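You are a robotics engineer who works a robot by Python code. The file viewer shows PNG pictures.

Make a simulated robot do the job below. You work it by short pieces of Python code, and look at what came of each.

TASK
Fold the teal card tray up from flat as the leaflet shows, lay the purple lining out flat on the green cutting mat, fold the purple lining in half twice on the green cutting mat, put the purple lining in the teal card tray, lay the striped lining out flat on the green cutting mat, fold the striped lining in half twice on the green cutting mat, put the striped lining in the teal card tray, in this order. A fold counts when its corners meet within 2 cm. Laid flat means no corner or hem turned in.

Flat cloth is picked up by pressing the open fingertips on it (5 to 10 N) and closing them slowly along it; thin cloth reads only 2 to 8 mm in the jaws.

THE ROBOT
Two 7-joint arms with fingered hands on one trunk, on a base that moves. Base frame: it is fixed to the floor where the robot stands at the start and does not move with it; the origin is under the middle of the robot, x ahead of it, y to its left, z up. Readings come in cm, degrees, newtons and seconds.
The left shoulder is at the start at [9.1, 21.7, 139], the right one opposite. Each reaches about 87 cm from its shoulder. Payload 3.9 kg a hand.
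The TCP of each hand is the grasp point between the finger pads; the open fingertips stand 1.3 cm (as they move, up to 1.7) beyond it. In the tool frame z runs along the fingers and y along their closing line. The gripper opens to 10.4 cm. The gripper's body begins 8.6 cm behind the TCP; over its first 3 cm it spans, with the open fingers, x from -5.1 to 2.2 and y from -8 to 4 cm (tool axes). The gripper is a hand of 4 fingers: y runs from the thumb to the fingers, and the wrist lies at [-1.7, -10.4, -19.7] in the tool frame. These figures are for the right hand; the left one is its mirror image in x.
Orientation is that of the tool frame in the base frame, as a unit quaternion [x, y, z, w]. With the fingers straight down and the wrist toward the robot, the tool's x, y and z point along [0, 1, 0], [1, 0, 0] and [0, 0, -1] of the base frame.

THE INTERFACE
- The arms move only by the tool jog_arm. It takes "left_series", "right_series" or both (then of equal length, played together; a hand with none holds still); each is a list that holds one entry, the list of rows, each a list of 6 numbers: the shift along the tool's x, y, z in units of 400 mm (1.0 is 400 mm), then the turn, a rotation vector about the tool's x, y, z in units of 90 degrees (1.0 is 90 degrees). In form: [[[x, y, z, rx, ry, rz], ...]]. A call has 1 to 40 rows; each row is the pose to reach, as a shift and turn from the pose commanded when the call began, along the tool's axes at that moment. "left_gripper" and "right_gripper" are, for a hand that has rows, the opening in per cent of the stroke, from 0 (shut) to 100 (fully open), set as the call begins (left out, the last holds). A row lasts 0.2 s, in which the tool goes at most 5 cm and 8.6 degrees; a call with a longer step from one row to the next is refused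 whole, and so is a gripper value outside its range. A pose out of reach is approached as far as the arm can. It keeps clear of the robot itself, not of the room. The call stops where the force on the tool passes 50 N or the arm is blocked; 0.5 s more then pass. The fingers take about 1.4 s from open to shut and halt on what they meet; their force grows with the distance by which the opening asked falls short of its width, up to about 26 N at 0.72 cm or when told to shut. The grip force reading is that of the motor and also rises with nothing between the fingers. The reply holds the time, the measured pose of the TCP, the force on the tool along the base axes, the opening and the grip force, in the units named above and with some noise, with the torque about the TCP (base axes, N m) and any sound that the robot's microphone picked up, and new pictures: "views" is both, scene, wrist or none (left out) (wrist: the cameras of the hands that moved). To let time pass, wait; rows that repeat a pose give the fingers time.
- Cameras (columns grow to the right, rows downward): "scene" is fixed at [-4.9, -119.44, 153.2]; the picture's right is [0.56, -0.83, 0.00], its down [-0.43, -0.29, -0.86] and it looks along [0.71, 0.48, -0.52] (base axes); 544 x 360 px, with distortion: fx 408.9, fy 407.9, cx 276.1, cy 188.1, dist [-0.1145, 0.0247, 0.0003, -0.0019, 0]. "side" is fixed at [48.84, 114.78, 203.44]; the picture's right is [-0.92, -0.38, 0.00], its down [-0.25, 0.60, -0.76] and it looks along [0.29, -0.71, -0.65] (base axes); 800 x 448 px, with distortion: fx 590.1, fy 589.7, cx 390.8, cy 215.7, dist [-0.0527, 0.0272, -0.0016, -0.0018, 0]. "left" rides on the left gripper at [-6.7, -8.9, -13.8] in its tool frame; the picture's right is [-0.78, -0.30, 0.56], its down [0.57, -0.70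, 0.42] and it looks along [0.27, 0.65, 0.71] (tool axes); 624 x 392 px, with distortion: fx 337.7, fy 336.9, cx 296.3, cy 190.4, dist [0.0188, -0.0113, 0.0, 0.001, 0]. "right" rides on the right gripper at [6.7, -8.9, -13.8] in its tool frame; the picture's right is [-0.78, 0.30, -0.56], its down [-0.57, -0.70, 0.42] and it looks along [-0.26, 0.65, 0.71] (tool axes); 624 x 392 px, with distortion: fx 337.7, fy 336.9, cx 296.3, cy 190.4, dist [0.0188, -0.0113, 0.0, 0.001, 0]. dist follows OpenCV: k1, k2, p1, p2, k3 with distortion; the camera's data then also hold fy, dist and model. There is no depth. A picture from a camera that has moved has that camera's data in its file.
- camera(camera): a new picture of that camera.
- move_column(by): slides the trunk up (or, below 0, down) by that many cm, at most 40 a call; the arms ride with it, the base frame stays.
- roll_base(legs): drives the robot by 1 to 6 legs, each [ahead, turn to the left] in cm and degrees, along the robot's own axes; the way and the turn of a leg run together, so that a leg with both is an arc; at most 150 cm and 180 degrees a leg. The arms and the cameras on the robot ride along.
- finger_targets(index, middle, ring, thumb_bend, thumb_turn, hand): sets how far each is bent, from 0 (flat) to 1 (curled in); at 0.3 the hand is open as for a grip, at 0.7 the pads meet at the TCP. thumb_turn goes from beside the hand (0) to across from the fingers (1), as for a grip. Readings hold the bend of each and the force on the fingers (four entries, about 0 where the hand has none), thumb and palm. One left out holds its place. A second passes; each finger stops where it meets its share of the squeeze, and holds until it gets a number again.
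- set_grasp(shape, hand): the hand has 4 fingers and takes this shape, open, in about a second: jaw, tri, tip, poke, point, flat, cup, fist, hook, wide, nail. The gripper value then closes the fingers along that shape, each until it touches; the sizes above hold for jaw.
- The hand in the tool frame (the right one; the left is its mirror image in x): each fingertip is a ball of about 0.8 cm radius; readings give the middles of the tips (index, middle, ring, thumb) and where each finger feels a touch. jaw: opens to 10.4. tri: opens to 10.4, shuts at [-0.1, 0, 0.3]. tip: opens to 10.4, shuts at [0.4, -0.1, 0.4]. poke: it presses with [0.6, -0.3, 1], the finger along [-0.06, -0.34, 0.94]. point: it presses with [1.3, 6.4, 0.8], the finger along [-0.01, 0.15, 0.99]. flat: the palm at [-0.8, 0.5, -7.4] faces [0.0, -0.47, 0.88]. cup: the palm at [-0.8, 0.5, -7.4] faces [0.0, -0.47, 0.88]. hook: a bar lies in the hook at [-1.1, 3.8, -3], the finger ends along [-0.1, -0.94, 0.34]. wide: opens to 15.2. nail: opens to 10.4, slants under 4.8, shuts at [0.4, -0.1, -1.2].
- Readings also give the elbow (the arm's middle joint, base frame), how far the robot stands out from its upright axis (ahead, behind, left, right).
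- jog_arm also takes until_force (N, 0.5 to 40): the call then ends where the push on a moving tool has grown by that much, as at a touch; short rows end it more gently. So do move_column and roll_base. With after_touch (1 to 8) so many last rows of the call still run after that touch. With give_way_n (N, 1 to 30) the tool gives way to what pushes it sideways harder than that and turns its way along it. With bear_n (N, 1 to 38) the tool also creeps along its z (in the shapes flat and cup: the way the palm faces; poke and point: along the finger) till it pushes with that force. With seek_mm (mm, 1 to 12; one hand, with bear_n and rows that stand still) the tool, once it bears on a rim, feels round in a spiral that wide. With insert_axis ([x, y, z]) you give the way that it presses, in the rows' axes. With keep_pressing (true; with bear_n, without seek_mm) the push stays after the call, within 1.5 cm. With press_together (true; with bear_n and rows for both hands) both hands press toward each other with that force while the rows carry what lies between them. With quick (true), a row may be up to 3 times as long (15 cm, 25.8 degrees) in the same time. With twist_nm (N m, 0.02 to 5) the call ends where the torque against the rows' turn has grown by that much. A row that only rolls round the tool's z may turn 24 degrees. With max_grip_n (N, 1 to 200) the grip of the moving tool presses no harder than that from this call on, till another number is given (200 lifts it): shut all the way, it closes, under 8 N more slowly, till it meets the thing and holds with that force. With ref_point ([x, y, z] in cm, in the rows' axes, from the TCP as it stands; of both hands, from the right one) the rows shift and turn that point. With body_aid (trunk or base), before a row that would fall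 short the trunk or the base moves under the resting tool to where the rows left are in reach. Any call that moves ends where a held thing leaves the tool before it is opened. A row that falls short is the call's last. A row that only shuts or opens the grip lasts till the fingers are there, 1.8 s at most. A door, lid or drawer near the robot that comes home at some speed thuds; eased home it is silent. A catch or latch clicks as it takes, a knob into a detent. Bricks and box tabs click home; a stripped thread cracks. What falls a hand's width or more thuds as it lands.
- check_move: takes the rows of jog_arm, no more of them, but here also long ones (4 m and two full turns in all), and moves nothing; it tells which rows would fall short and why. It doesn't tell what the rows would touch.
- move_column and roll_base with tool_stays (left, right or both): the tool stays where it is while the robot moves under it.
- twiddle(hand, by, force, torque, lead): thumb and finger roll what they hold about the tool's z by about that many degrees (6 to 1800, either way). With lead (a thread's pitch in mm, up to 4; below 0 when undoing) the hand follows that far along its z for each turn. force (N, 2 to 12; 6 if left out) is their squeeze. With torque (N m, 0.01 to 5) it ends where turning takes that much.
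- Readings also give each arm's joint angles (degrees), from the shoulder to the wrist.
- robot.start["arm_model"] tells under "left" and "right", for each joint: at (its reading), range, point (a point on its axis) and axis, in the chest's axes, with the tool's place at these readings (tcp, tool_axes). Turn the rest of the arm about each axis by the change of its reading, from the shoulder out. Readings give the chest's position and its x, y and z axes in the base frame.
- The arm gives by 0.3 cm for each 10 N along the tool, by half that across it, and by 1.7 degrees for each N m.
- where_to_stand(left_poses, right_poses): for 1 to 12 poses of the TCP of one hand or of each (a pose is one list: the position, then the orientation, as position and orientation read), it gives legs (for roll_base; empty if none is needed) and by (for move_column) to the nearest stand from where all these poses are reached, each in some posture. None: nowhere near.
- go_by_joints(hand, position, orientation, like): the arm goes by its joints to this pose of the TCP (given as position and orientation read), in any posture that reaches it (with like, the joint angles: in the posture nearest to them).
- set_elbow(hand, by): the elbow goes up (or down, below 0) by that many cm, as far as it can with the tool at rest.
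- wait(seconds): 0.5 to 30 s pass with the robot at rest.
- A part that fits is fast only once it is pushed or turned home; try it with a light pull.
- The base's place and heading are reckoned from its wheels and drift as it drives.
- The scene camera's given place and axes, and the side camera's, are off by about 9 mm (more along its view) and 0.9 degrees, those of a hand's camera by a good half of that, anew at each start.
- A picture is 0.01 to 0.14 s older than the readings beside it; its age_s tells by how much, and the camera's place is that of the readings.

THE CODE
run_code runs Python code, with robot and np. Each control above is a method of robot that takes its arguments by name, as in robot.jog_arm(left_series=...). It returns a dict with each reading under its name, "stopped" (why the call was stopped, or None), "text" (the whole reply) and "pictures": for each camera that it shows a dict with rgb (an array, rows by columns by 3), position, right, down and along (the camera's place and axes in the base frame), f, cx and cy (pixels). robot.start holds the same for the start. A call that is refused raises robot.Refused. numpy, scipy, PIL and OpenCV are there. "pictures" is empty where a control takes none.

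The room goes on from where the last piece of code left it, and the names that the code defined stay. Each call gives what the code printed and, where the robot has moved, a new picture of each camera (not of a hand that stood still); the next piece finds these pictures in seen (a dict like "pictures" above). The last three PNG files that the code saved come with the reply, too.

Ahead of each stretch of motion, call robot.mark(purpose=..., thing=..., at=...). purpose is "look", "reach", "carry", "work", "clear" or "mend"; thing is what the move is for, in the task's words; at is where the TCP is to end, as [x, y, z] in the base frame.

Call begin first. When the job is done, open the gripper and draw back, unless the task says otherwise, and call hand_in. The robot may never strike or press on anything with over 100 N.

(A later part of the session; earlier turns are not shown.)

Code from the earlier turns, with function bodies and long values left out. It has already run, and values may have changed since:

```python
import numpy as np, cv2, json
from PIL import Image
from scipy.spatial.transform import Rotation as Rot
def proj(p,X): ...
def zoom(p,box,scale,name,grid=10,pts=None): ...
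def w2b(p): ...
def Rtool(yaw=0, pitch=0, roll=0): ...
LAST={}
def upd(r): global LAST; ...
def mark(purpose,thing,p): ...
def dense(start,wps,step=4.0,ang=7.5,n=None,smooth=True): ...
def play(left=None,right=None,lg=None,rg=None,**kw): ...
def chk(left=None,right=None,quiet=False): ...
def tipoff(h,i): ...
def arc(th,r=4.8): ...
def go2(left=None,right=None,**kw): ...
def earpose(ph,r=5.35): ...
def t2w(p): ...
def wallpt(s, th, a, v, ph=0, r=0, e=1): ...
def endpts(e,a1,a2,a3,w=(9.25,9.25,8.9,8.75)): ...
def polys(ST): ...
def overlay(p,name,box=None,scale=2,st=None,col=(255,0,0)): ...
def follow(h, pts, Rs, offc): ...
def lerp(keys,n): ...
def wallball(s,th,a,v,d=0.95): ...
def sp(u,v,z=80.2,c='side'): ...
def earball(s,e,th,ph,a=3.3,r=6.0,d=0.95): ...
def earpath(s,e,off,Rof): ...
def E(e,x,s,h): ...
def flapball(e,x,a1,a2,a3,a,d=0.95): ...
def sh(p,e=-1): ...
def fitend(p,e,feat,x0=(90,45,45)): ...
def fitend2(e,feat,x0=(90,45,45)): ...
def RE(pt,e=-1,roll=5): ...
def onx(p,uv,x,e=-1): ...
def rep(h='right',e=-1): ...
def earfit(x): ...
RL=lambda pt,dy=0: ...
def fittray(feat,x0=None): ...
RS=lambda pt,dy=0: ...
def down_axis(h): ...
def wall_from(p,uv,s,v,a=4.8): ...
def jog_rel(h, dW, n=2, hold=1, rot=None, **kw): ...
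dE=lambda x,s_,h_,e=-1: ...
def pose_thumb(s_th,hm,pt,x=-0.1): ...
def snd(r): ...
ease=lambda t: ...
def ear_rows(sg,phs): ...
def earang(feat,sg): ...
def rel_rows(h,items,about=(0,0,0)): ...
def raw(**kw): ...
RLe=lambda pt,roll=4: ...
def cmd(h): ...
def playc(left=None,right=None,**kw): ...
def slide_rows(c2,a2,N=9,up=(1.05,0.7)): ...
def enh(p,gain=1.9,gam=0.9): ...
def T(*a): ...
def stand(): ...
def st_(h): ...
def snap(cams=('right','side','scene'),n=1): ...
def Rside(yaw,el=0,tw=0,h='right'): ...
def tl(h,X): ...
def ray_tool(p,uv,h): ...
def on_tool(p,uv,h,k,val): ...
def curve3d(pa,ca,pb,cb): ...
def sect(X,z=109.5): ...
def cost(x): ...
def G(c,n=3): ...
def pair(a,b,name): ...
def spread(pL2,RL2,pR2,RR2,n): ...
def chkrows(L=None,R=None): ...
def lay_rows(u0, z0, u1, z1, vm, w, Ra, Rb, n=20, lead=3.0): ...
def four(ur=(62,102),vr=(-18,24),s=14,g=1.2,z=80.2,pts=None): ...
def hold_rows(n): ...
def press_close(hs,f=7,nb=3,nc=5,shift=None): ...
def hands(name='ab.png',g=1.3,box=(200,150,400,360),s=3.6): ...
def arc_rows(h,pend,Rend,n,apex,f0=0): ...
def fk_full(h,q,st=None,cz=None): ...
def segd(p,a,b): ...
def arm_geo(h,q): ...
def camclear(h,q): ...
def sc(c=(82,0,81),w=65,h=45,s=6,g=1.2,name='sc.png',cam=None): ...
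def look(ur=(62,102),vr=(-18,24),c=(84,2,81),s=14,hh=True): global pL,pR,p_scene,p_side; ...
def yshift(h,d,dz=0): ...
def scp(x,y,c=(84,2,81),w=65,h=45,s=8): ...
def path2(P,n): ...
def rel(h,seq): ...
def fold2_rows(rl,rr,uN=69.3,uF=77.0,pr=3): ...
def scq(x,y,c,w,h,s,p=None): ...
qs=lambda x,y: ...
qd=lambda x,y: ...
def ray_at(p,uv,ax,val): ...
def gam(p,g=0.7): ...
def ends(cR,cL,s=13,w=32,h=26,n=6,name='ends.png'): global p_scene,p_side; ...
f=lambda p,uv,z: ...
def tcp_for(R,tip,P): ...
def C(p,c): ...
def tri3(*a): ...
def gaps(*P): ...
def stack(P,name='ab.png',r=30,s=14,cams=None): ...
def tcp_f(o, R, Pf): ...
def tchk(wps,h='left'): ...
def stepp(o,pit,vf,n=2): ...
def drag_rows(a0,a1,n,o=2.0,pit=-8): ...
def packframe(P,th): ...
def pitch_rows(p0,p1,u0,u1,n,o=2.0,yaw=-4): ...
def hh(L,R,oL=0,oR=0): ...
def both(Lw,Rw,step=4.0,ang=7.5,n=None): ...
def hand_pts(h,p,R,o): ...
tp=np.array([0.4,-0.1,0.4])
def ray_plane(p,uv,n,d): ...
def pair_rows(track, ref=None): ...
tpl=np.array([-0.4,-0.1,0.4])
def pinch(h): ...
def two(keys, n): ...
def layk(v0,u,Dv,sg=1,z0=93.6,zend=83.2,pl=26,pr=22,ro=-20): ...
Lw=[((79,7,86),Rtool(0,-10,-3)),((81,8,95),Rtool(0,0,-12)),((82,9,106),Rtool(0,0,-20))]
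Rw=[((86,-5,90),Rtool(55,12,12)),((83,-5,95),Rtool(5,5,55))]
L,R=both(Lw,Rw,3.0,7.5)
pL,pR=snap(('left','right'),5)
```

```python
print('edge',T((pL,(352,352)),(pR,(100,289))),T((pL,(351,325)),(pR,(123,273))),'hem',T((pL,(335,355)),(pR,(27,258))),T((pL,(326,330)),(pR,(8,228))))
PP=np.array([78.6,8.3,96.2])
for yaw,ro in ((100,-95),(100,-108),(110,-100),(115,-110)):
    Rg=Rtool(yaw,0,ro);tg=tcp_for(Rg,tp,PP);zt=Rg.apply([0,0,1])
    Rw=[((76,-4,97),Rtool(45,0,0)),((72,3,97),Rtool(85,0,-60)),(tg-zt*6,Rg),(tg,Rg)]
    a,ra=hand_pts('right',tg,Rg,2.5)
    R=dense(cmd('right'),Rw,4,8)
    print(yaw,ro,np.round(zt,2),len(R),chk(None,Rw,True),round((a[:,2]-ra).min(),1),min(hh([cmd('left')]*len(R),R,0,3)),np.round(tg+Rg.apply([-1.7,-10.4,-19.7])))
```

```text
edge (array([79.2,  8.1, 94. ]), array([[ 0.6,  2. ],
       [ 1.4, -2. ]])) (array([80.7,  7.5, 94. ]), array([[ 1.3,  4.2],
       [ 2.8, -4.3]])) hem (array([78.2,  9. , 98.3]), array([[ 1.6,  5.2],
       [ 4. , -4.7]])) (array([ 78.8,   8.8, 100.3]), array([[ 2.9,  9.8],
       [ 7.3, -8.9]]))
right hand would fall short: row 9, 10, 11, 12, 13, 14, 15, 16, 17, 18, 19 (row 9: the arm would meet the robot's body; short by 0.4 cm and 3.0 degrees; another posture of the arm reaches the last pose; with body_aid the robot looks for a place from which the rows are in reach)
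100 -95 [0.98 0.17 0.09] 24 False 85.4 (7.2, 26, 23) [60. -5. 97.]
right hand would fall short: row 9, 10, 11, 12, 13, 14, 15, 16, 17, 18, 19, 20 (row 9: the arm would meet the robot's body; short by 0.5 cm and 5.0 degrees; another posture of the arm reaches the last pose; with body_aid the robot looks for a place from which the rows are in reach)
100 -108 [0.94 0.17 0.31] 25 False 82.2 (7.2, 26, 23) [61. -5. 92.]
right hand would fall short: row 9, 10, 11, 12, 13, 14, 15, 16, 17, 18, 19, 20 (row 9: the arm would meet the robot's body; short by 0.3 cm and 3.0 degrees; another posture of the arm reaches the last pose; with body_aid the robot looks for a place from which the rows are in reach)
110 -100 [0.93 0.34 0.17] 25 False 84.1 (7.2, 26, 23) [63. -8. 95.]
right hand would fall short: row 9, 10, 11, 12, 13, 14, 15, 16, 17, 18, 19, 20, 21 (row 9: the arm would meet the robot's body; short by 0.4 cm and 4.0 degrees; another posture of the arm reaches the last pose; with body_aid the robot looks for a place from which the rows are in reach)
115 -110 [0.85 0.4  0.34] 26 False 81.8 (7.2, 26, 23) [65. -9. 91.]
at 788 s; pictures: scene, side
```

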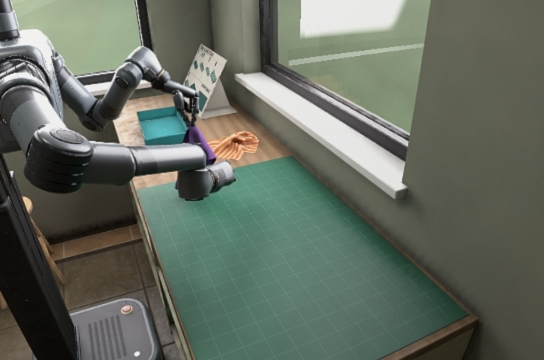

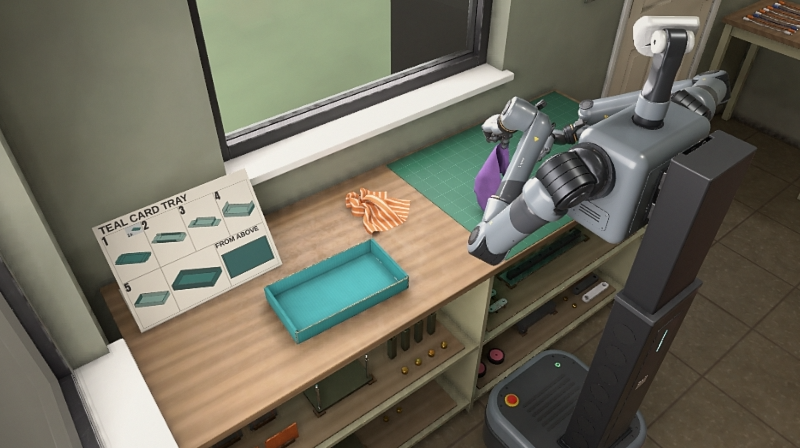

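```python
pl,Rl=cmd('left');pin=pinch('left')
def variant(rot,dP,ro):
    Q=Rot.from_euler('z',rot,degrees=True);P2=pin+dP+Q.apply(PP-pin)
    Rl2=Q*Rl;Lw=[(tcp_for(Rl2,tpl,pin+dP),Rl2)]
    Rg=Rtool(100+rot,0,ro);tg=tcp_for(Rg,tp,P2);zt=Rg.apply([0,0,1]);pre=tg-zt*7
    Rw=[((83,-7,98),Rtool(60,5,10)),((pre+np.array([83,-7,98]))/2+np.array([0,-2,1]),Rtool(95+rot*0.6,0,-45)),(pre,Rg)]
    return Lw,Rw,(tg,Rg)
for rot,dP in ((0,(10,0,4)),(20,(8,0,4)),(35,(6,0,4)),(50,(4,0,4))):
    for ro in (-90,-105):
        Lw,Rw,g=variant(rot,np.array(dP,float),ro)
        L,R=both(Lw,Rw+[g],4.5,8.3)
        print(rot,dP,ro,len(R),chkrows(L,R),min(hh(L,R,0,3)),np.round(g[0]+g[1].apply([-1.7,-10.4,-19.7])))
```

```text
0 (10, 0, 4) -90 23 True (7.2, 24, 18) [ 71.  -5. 102.]
0 (10, 0, 4) -105 25 True (8.0, 24, 24) [71. -5. 97.]
20 (8, 0, 4) -90 24 True (7.2, 24, 18) [ 75. -12. 102.]
right hand would fall short: row 24, 25, 26 (row 24: joint 7 at its end (1 is at the shoulder); short by 0.6 cm and 5.0 degrees; another posture of the arm reaches the last pose; with body_aid the robot looks for a place from which the rows are in reach)
left fingertips at the last pose, as now bent (base frame): [[82.0, -38.1, 110.1], [82.1, -34.3, 115.2], [82.3, -32.3, 115.2], [81.3, -36.9, 109.8]]
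right fingertips at the last pose, as now bent (base frame): [[78.8, -34.4, 99.7], [73.6, -37.5, 100.3], [72.2, -37.8, 101.9], [78.5, -40.0, 100.5]]
20 (8, 0, 4) -105 26 False (8.0, 24, 24) [ 75. -12.  97.]
35 (6, 0, 4) -90 25 True (7.2, 24, 18) [ 78. -15. 102.]
right hand would fall short: row 26, 27 (row 26: joint 7 at its end (1 is at the shoulder); short by 2.8 cm and 4.0 degrees; another posture of the arm reaches the last pose; with body_aid the robot looks for a place from which the rows are in reach)
left fingertips at the last pose, as now bent (base frame): [[80.4, -37.0, 110.1], [79.4, -33.3, 115.2], [79.2, -31.3, 115.2], [79.4, -36.0, 109.8]]
right fingertips at the last pose, as now bent (base frame): [[76.3, -34.2, 99.7], [72.0, -38.6, 100.3], [70.8, -39.2, 101.9], [77.4, -39.7, 100.5]]
35 (6, 0, 4) -105 27 False (8.0, 24, 24) [ 78. -15.  97.]
50 (4, 0, 4) -90 26 True (7.2, 24, 18) [ 83. -17. 102.]
50 (4, 0, 4) -105 28 True (8.0, 24, 24) [ 83. -16.  97.]
at 788 s; pictures: scene, side
```

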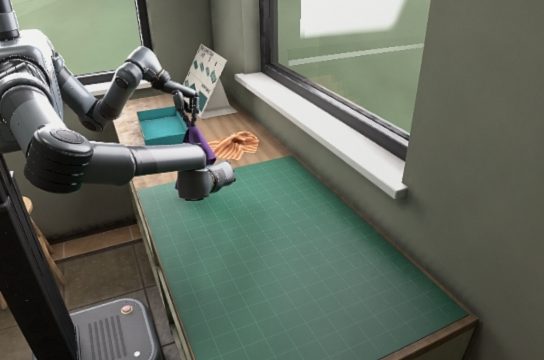

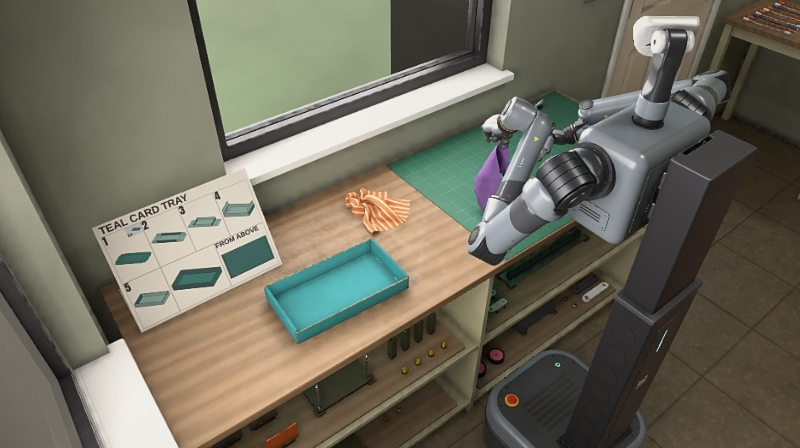

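```python
Lw,Rw,g=variant(0,np.array([10,0,5.]),-100)
L,R=both(Lw,Rw,4.5,8.3);assert chkrows(L,R)
mark('reach','purple lining',g[0])
play(L,R,rg=26);st_('left');st_('right')
upd(robot.wait(seconds=1.0))
pL,pR,p_scene,p_side=snap(('left','right','scene','side'),3)
zoom(gam(pL,0.6),(250,235,450,392),5,'z.png',10);zoom(gam(pR,0.6),(130,130,430,392),3.4,'z2.png',10)
sc((90,9,99),w=36,h=45,s=11,g=1.5)
```

```text
> stops so far: 2, the hardest at 80 N
left 793.8 None p [ 91.77   8.79 111.21] F [-0.9  0.6 -1.2] open 0.0 grip 12.0 ff [0.1, 0.0, 0.0, 0.0, 0.0, 0.0] bend [0.7, 1.0, 1.0, 0.7, 1.0]
right 793.8 None p [ 81.19   7.24 100.25] F [ 0.5 -0.5 -1. ] open 2.72 grip 0.1 ff [0.0, 0.0, 0.0, 0.0, 0.0, 0.1] bend [0.6, 0.93, 0.95, 0.59, 1.0]
at 795 s; pictures: scene, right, left, side, z.png, z2.png, sc.png
```

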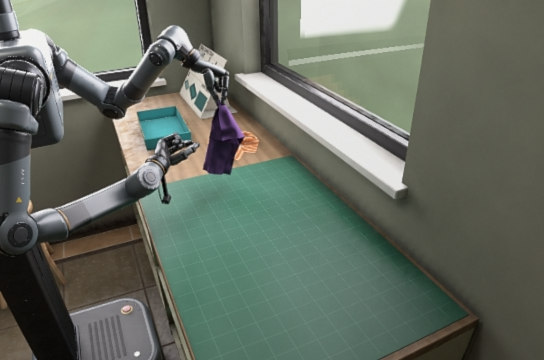

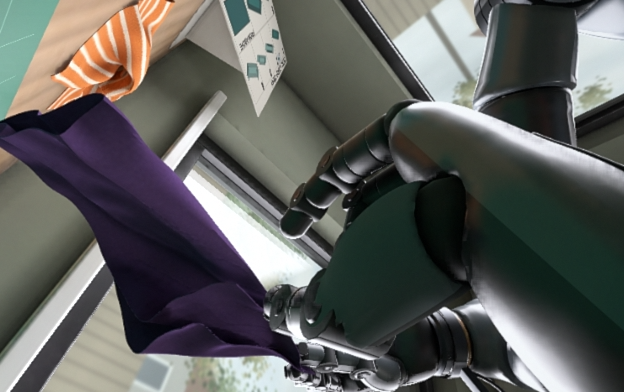

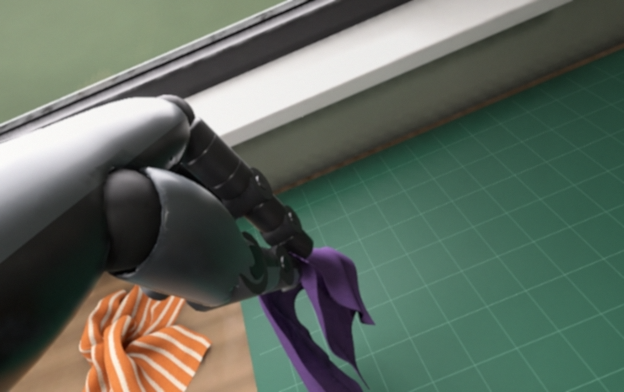

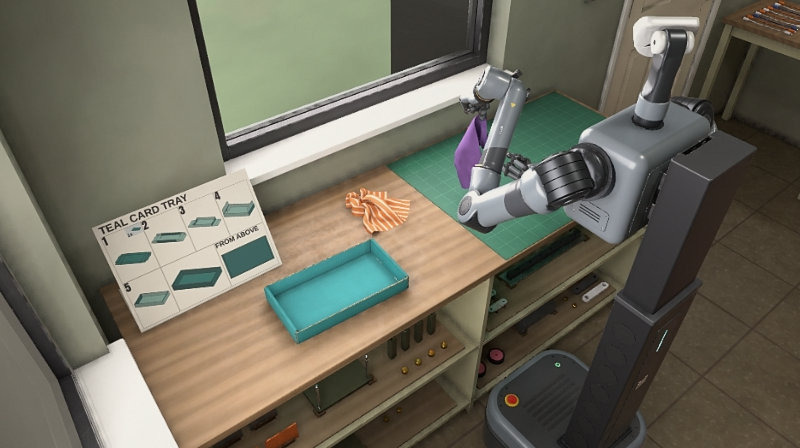

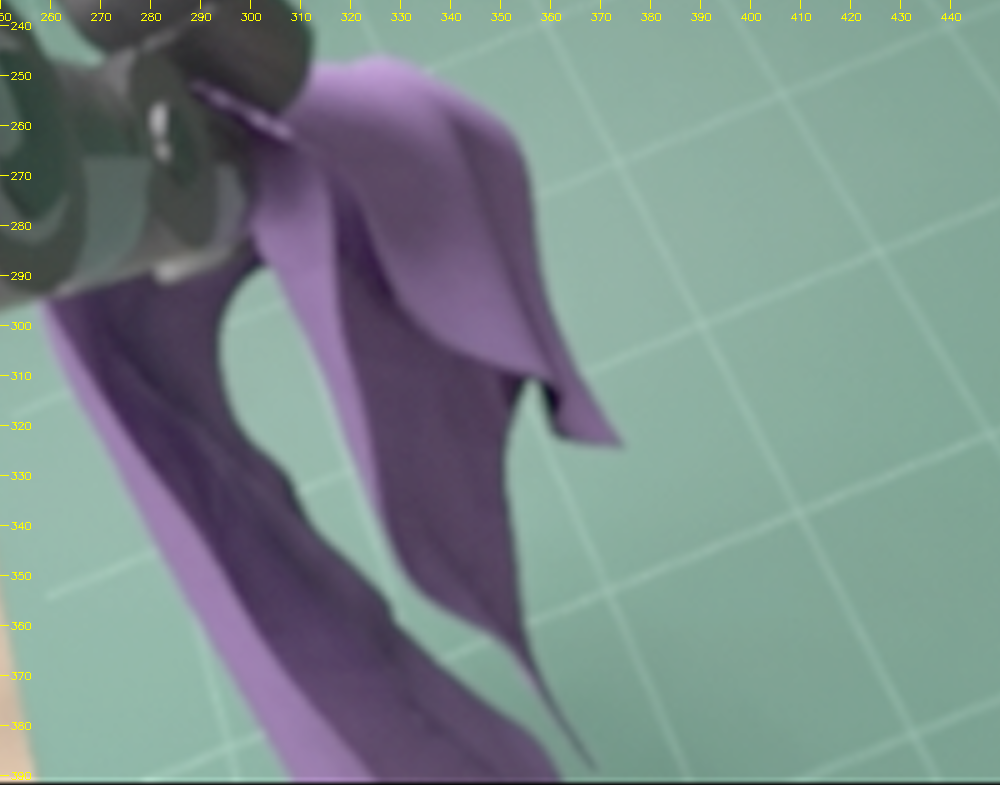

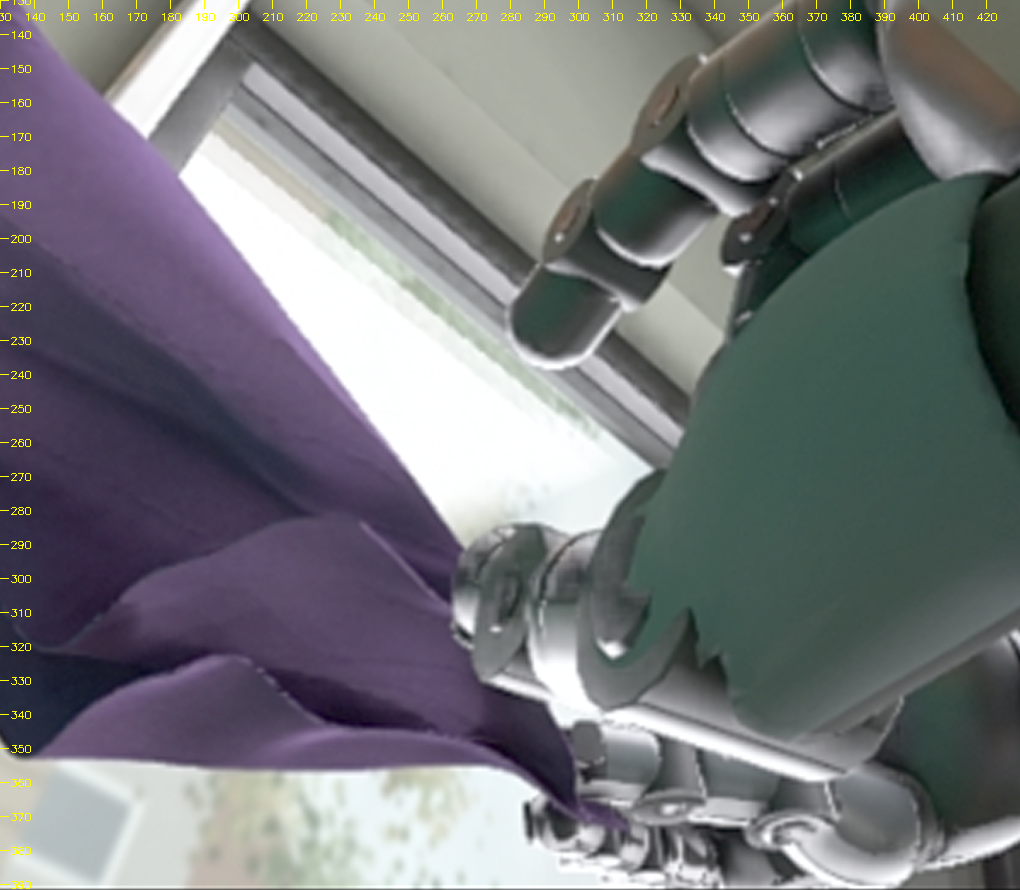

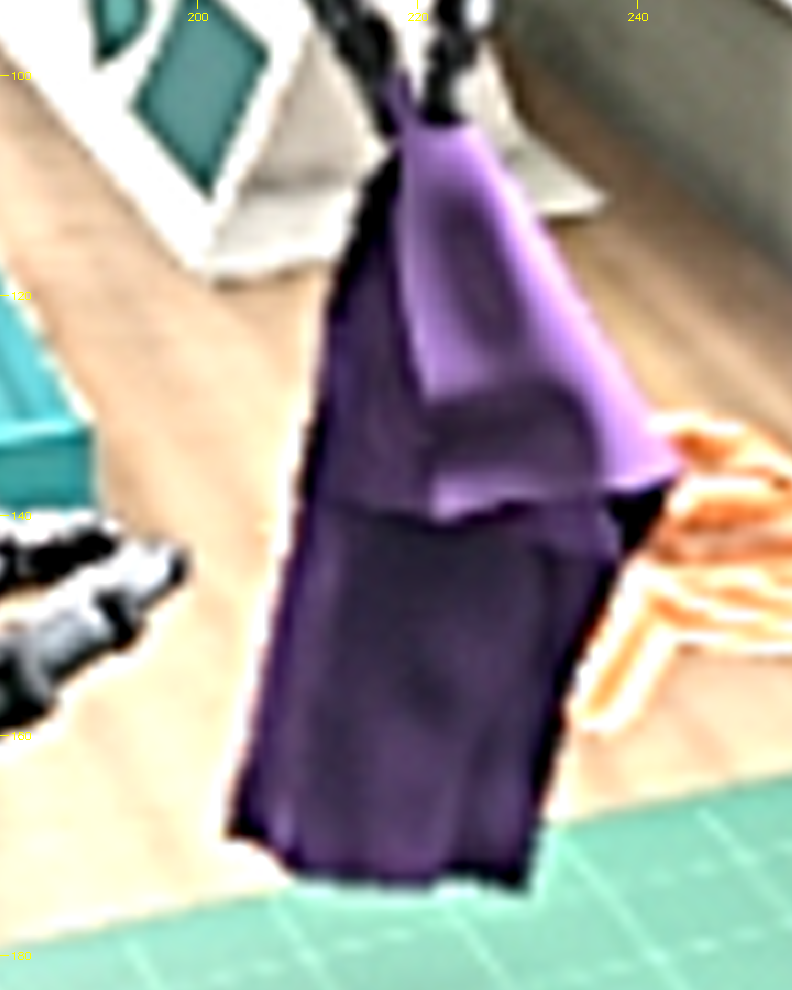

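```python
Bc=tri3((pL,(369.5,389)),(pR,(235,282.5)));print(Bc,T((pL,(369.5,389)),(pR,(235,282.5))),T((pL,(369.5,389)),(p_scene,(209.5,138.3))))
print('edge',T((pL,(355,362)),(pR,(208,285))),T((pL,(352,345)),(pR,(185,294))),T((pL,(351,330)),(pR,(170,302))))
print('hem',T((pL,(350,362)),(pR,(250,297))),T((pL,(333,353)),(pR,(262,309))))
print('A',T((pL,(375,324.5)),(pR,(202,323))))
```

```text
[ 86.60907625   7.83273018 100.18933245] (array([ 86.6,   7.8, 100.2]), array([[ 1. , -1.8],
       [ 1.2, -1.9]])) (array([ 86.7,   7.9, 100. ]), array([[-0.6, -2.8],
       [-0.5,  0.1]]))
edge (array([88.6,  8. , 99.5]), array([[ 1.7, -2.6],
       [ 1.8, -3. ]])) (array([89.9,  7.6, 98.9]), array([[ 3.2, -4.2],
       [ 3.2, -5.6]])) (array([91. ,  7.2, 98.6]), array([[ 3.3, -4.1],
       [ 3.3, -6. ]]))
hem (array([ 88. ,   8.4, 102.4]), array([[ 0., -0.],
       [ 0., -0.]])) (array([ 88.5,   8.8, 104.1]), array([[ 2.5, -3.7],
       [ 1.9, -3.4]]))
A (array([ 89.8,   6. , 100.7]), array([[-1.3,  1.6],
       [-1. ,  2.3]]))
at 795 s; pictures: none, as the robot has not moved
```

```python
Rg=cmd('right')[1];tg=tcp_for(Rg,tp,(88.8,8.25,101.0));zt=Rg.apply([0,0,1])
R=dense(cmd('right'),[(tg-zt*3.5+np.array([0,0.25,0]),Rg),(tg,Rg)],2.0,7);assert chkrows(None,R)
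play(None,R);st_('right')
pL0,pR0=snap(('left','right'),2)
zoom(gam(pR0,0.6),(180,170,380,392),4,'z2.png',10);zoom(gam(pL0,0.6),(280,260,450,392),5,'z.png',10)
```

```text
> stops so far: 2, the hardest at 80 N
right 796.5 None p [ 88.32   8.15 101.37] F [ 0.9 -0.3  0.2] open 2.72 grip 0.1 ff [0.0, 0.0, 0.0, 0.1, 0.0, 0.0] bend [0.6, 0.93, 0.95, 0.59, 1.0]
at 798 s; pictures: scene, right, side, z2.png, z.png
```

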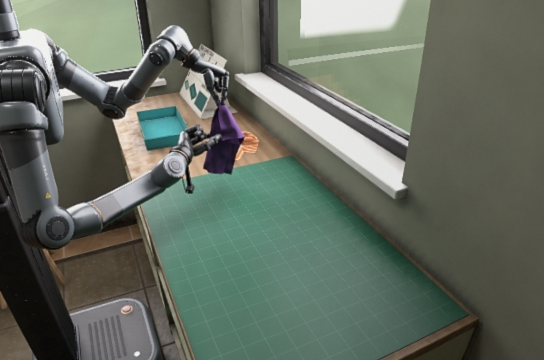

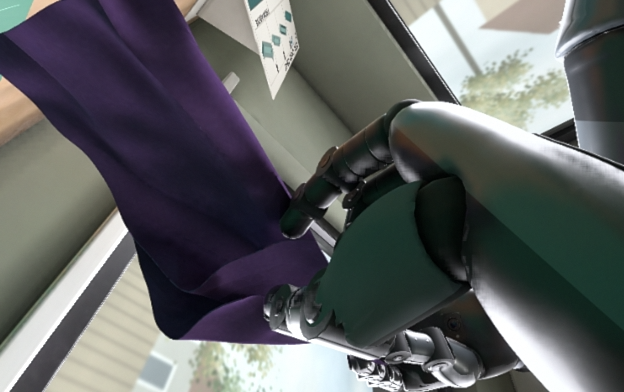

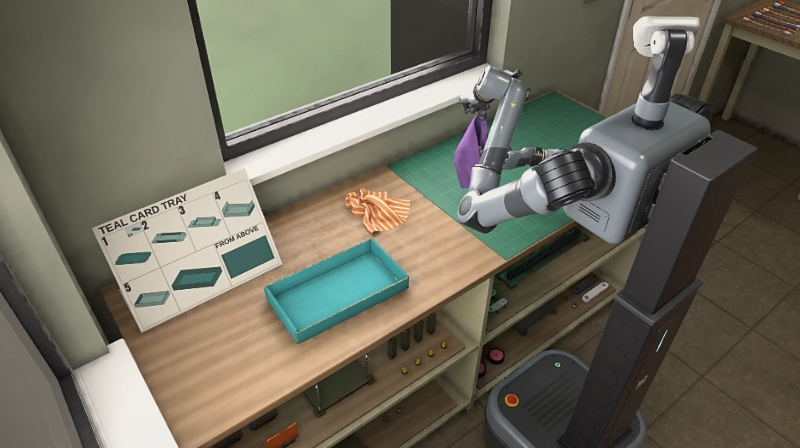

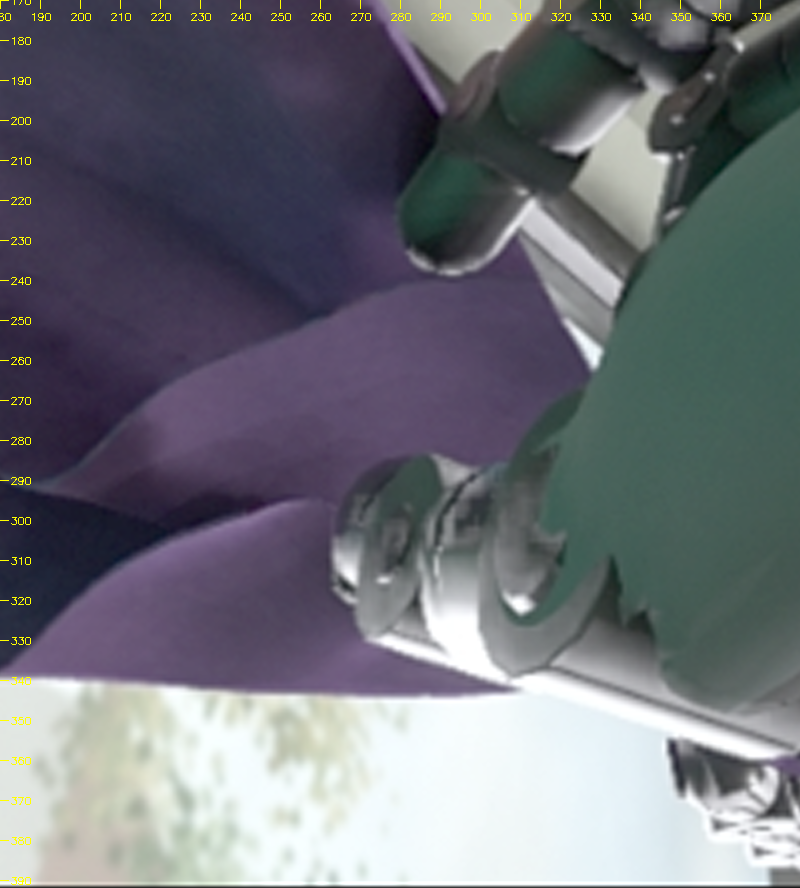

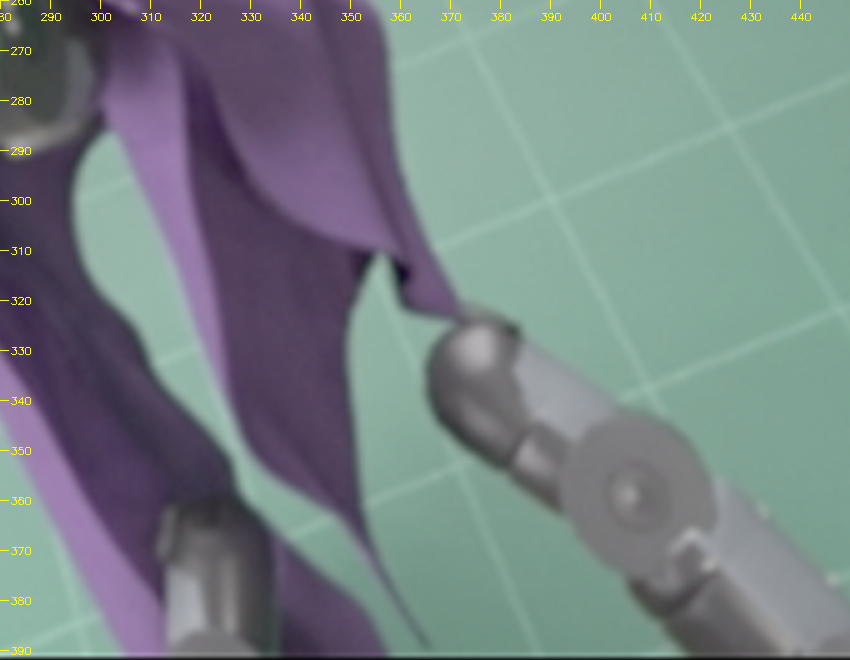

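```python
mark('mend','purple lining',(86,0,118))
raw(right_series=hold_rows(4),right_gripper=0.,max_grip_n=16);st_('right')
pR0=G('right',2);zoom(gam(pR0,0.6),(180,170,380,392),3,'z2.png',10)
pl,Rl=cmd('left');pr,Rr=cmd('right')
Lw=[(pl+np.array([0,4,3]),Rl),((88,24,110),Rtool(-5,0,-50)),((86,22,98),Rside(-88,-12,0,'left'))]
Rw=[(pr+np.array([-1,-1,2.]),Rr),((87,3,110),Rtool(70,5,-45)),((86,0,118),Rtool(0,10,25))]
L,R=both(Lw,Rw,4.0,8.0);print(len(L),hh(L,R,4,0),chkrows(L,R))
```

```text
> stops so far: 2, the hardest at 80 N
right 799.9 None p [ 88.33   8.16 101.34] F [ 0.6  0.4 -0.2] open 0.0 grip 15.8 ff [0.0, 0.0, 0.0, 0.1, 0.0, 0.1] bend [0.71, 0.95, 0.97, 0.7, 1.0]
20 [(6.5, 24, 19), (6.4, 24, 19), (6.4, 24, 19), (6.2, 24, 19), (6.8, 24, 19), (7.9, 24, 3), (8.8, 24, 3), (10.1, 24, 3), (11.8, 24, 3), (13.7, 24, 3), (15.4, 0, 3), (17.0, 0, 3), (18.2, 0, 3), (19.4, 0, 1), (20.2, 0, 0), (21.3, 0, 0), (22.4, 0, 0), (23.8, 0, 0), (25.2, 0, 0), (26.7, 0, 0)] True
at 800 s; pictures: scene, right, side, z2.png
```

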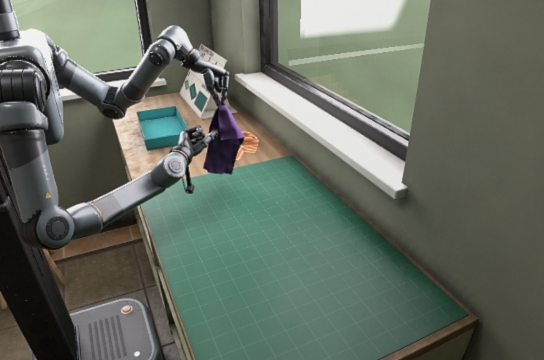

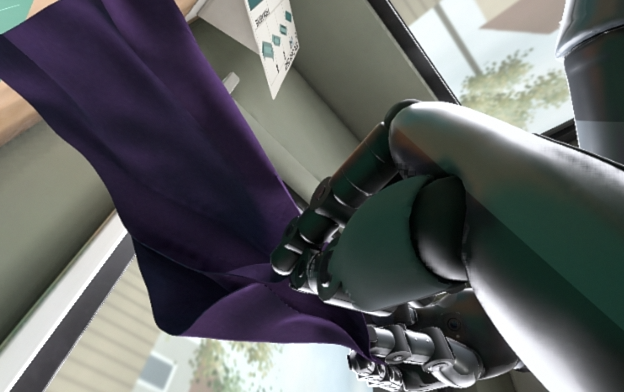

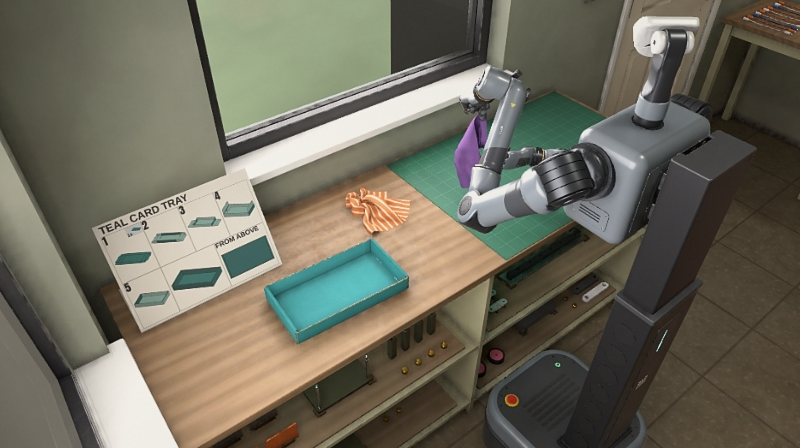

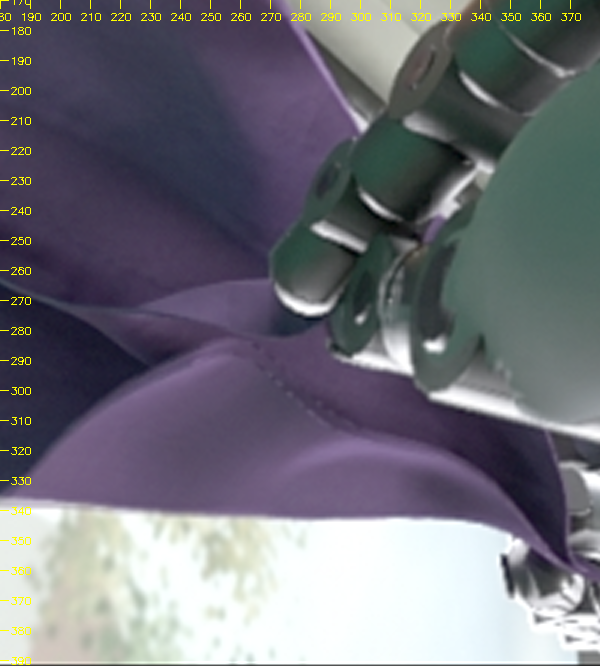

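```python
print(LAST['right_fingertips'])
play(None,[(pr+np.array([-1.2,-0.6,0.8]),Rr),(pr+np.array([-2.5,-1.5,2.2]),Rr)]);st_('right')
pL,pR,p_scene=snap(('left','right','scene'),2)
zoom(gam(pR,0.6),(130,150,400,392),3.5,'z2.png',10);zoom(gam(pL,0.6),(280,240,500,392),4,'z.png',10)
```

```text
[[0.74, -0.11, 0.3], [-1.1, -0.42, -4.89], [-3.04, -0.76, -5.7], [-0.49, -0.45, 0.14]]
  > stops so far: 2, the hardest at 80 N
right 801.3 None p [ 85.74   6.46 103.39] F [0.4 0.6 0.8] open 0.0 grip 15.9 ff [0.0, 0.0, 0.0, 0.0, 0.1, 0.1] bend [0.72, 1.0, 1.0, 0.7, 1.0]
at 804 s; pictures: scene, right, side, z2.png, z.png
```

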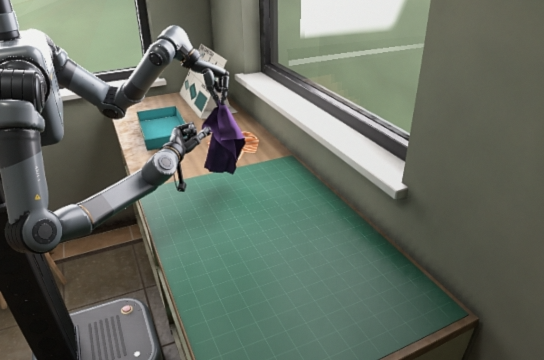

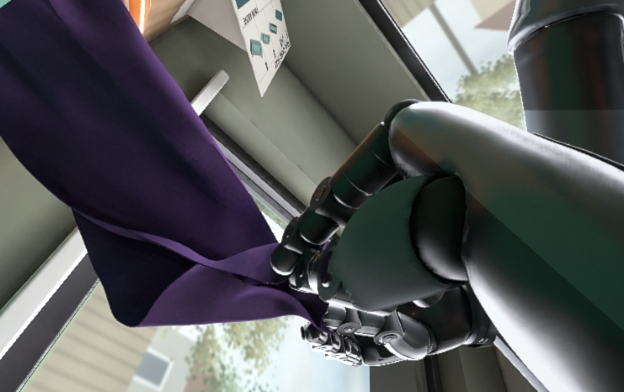

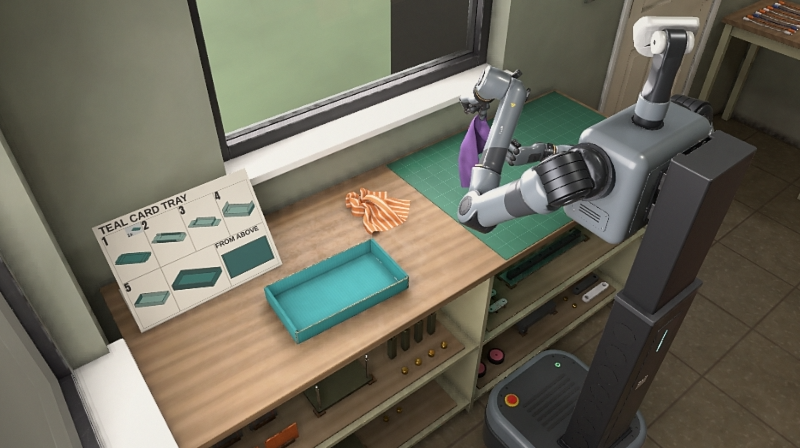

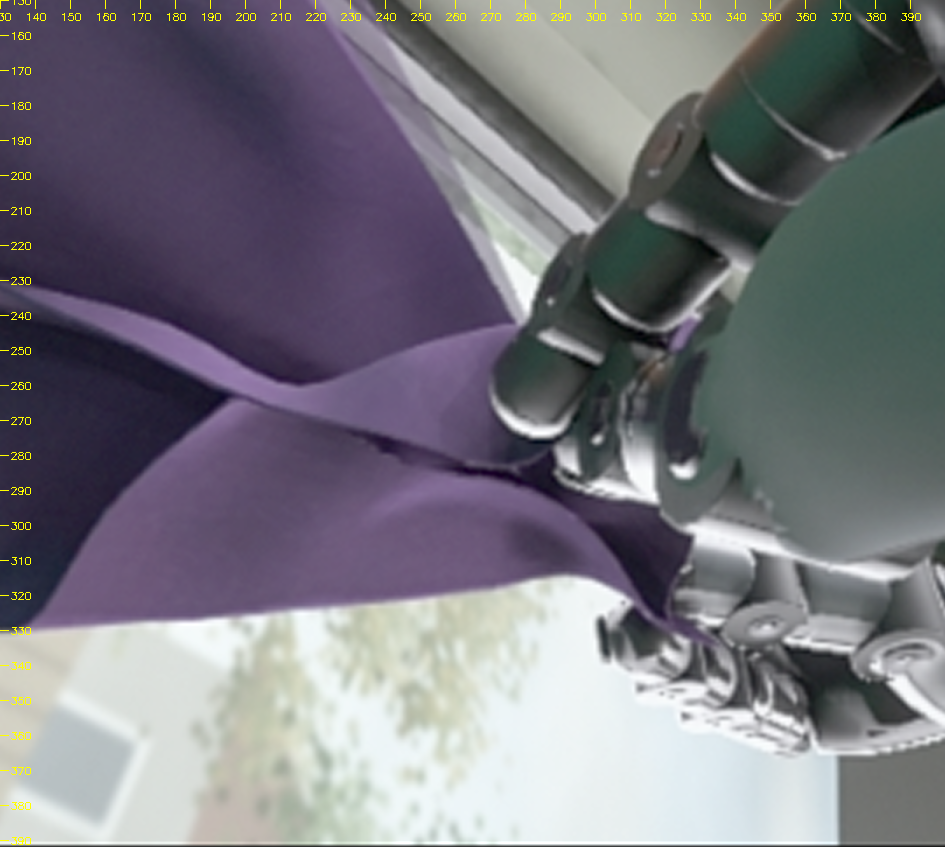

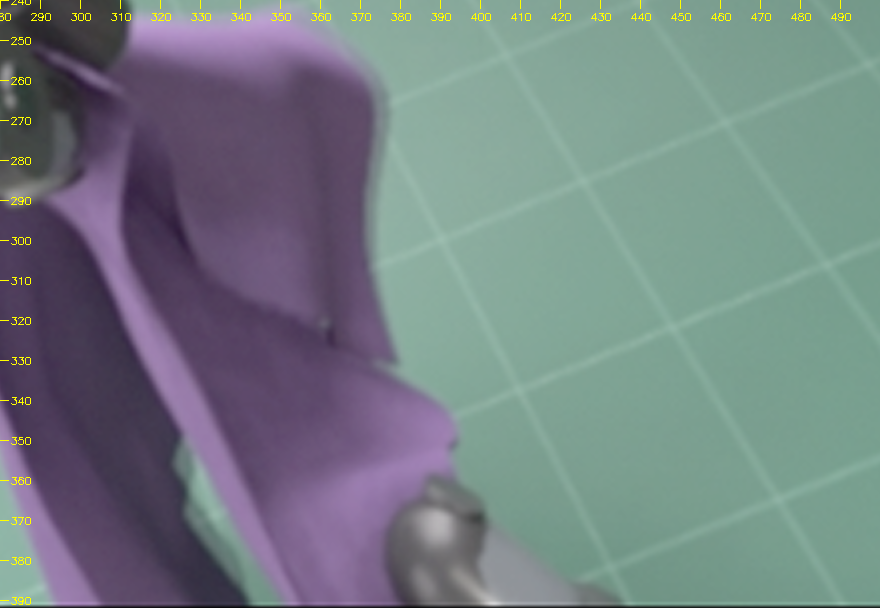

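```python
pl,Rl=cmd('left');pr,Rr=cmd('right')
Lw=[(pl+np.array([0,3,2.5]),Rl),((89,22,110),Rtool(-5,0,-50)),((86,22,98),Rside(-88,-12,0,'left'))]
Rw=[(pr+np.array([0,-0.5,2.]),Rr),((87,3,111),Rtool(70,5,-45)),((86,0,118),Rtool(0,10,25))]
raw(left_series=hold_rows(2),left_gripper=35.,max_grip_n=200)
L,R=both(Lw,Rw,4.0,8.0);assert chkrows(L,R)
play(L,R);st_('left');st_('right')
upd(robot.wait(seconds=1.0))
pL,pR,p_scene,p_side=snap(('left','right','scene','side'),3)
Image.fromarray(np.vstack([gam(pL,0.6)['rgb'],gam(pR,0.6)['rgb']])).save('lr.png')
sc((86,2,100),w=40,h=55,s=9,g=1.5)
c=np.ravel(proj(p_side,w2b([86,2,100])));zoom(gam(p_side,0.7),(c[0]-45,c[1]-55,c[0]+45,c[1]+55),9,'z3.png',10)
```

```text
> stops so far: 2, the hardest at 80 N
  > stops so far: 2, the hardest at 80 N
left 810.4 None p [86.01 21.92 97.88] F [ 0.1  1.2 -0.1] open 3.58 grip 0.0 ff [0.0, 0.1, 0.1, 0.1, 0.0, 0.0] bend [0.56, 0.93, 0.95, 0.57, 1.0]
right 810.4 None p [8.6190e+01 9.0000e-02 1.1819e+02] F [0.3 1.2 0.3] open 0.0 grip 16.0 ff [0.0, 0.1, 0.0, 0.0, 0.0, 0.1] bend [0.76, 1.0, 1.0, 0.7, 1.0]
at 818 s; pictures: scene, right, left, side, lr.png, sc.png, z3.png
```

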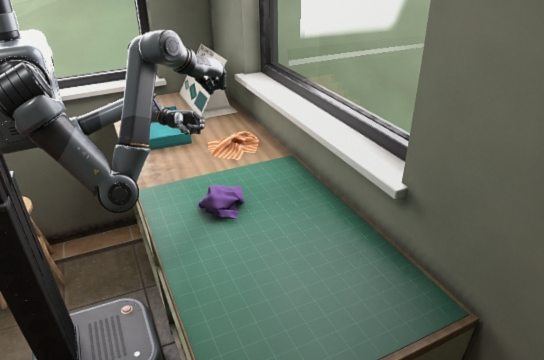

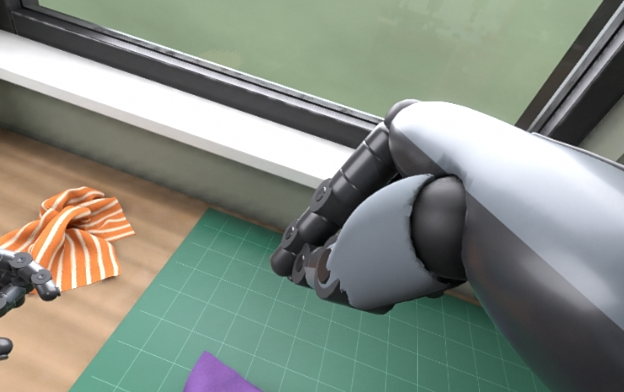

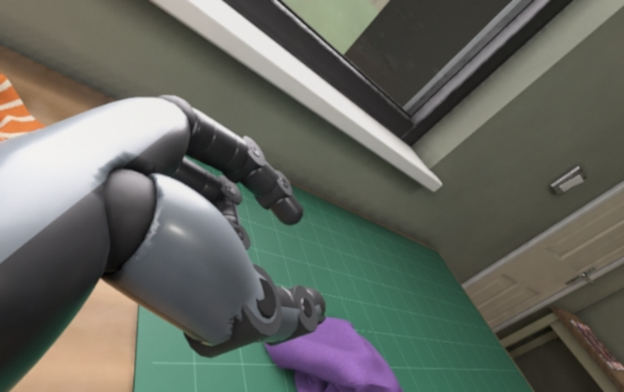

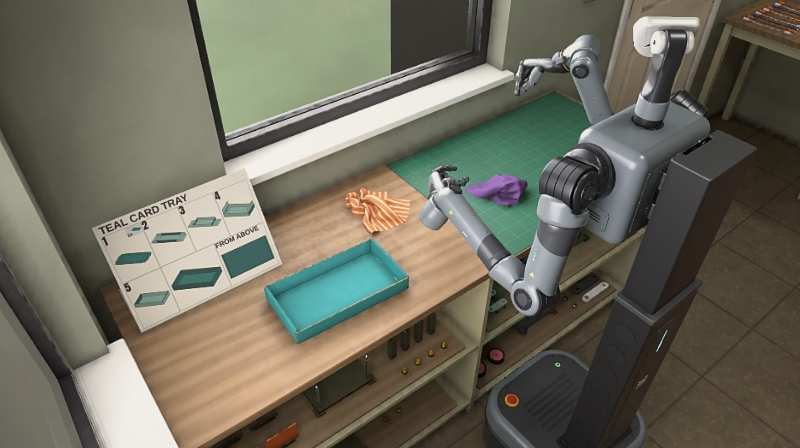

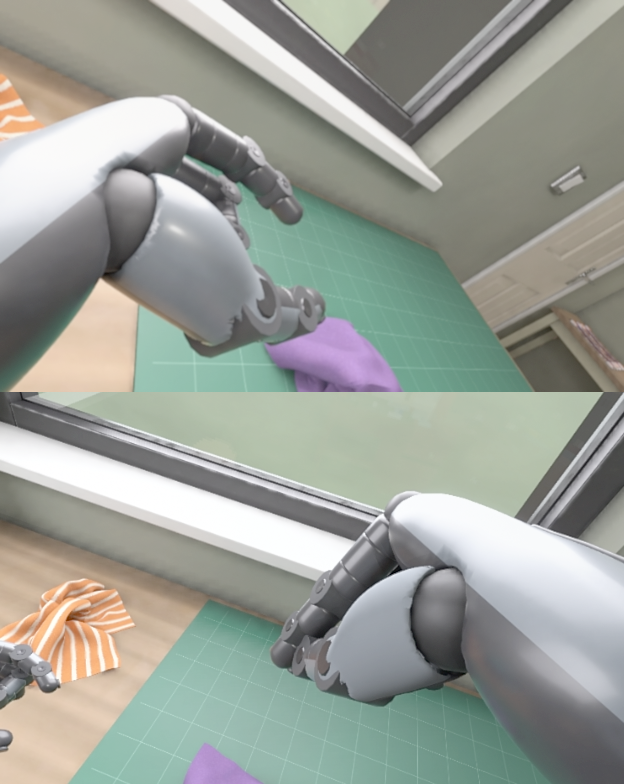

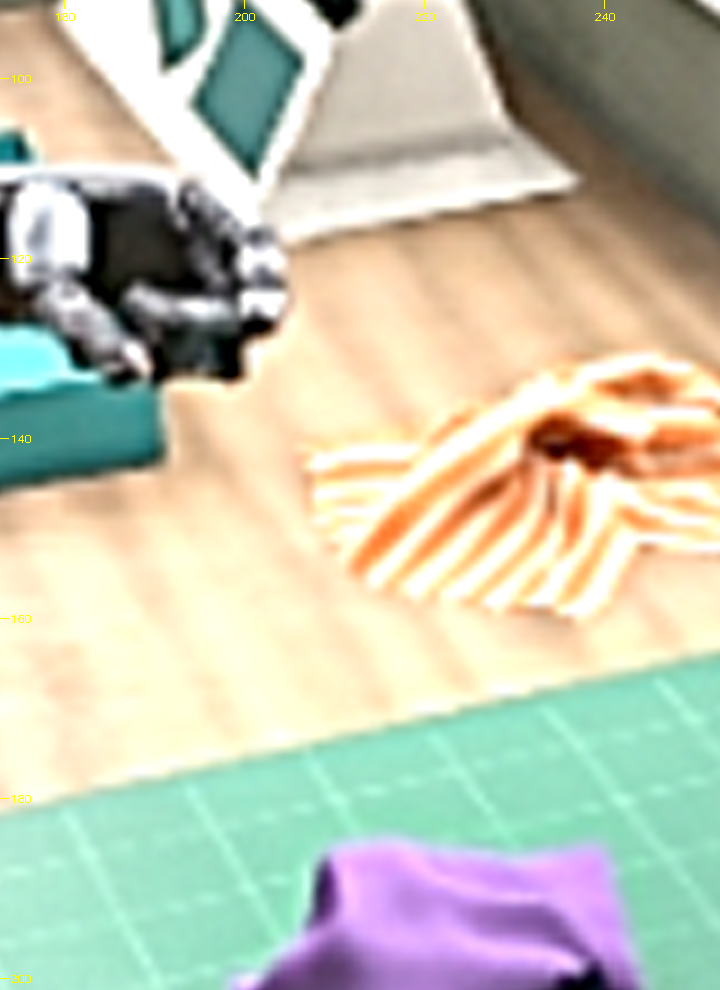

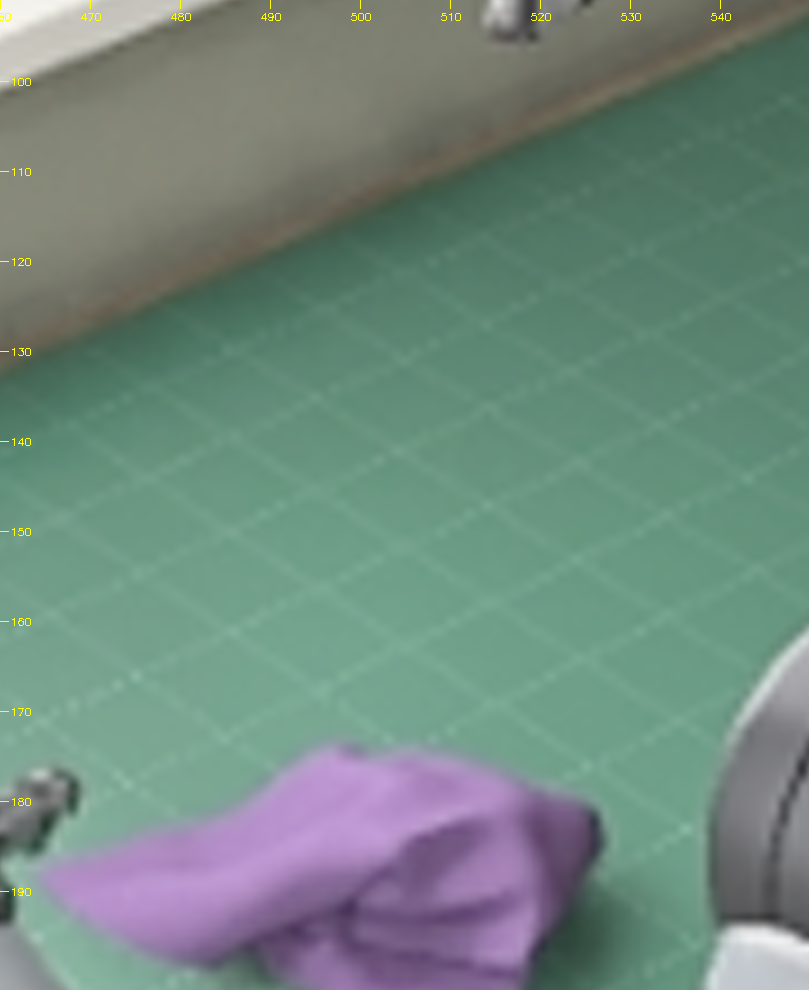

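```python
pL,pR,p_scene,p_side=snap(('left','right','scene','side'),6)
four((72,104),(-14,18),16)
sc((87,2,82),w=36,h=26,s=14,g=1.1)
c=np.ravel(proj(p_side,w2b([87,2,82])));zoom(gam(p_side,0.8),(c[0]-40,c[1]-28,c[0]+40,c[1]+28),13,'z3.png',10)
```

```text
at 833 s; pictures: four.png, sc.png, z3.png
```

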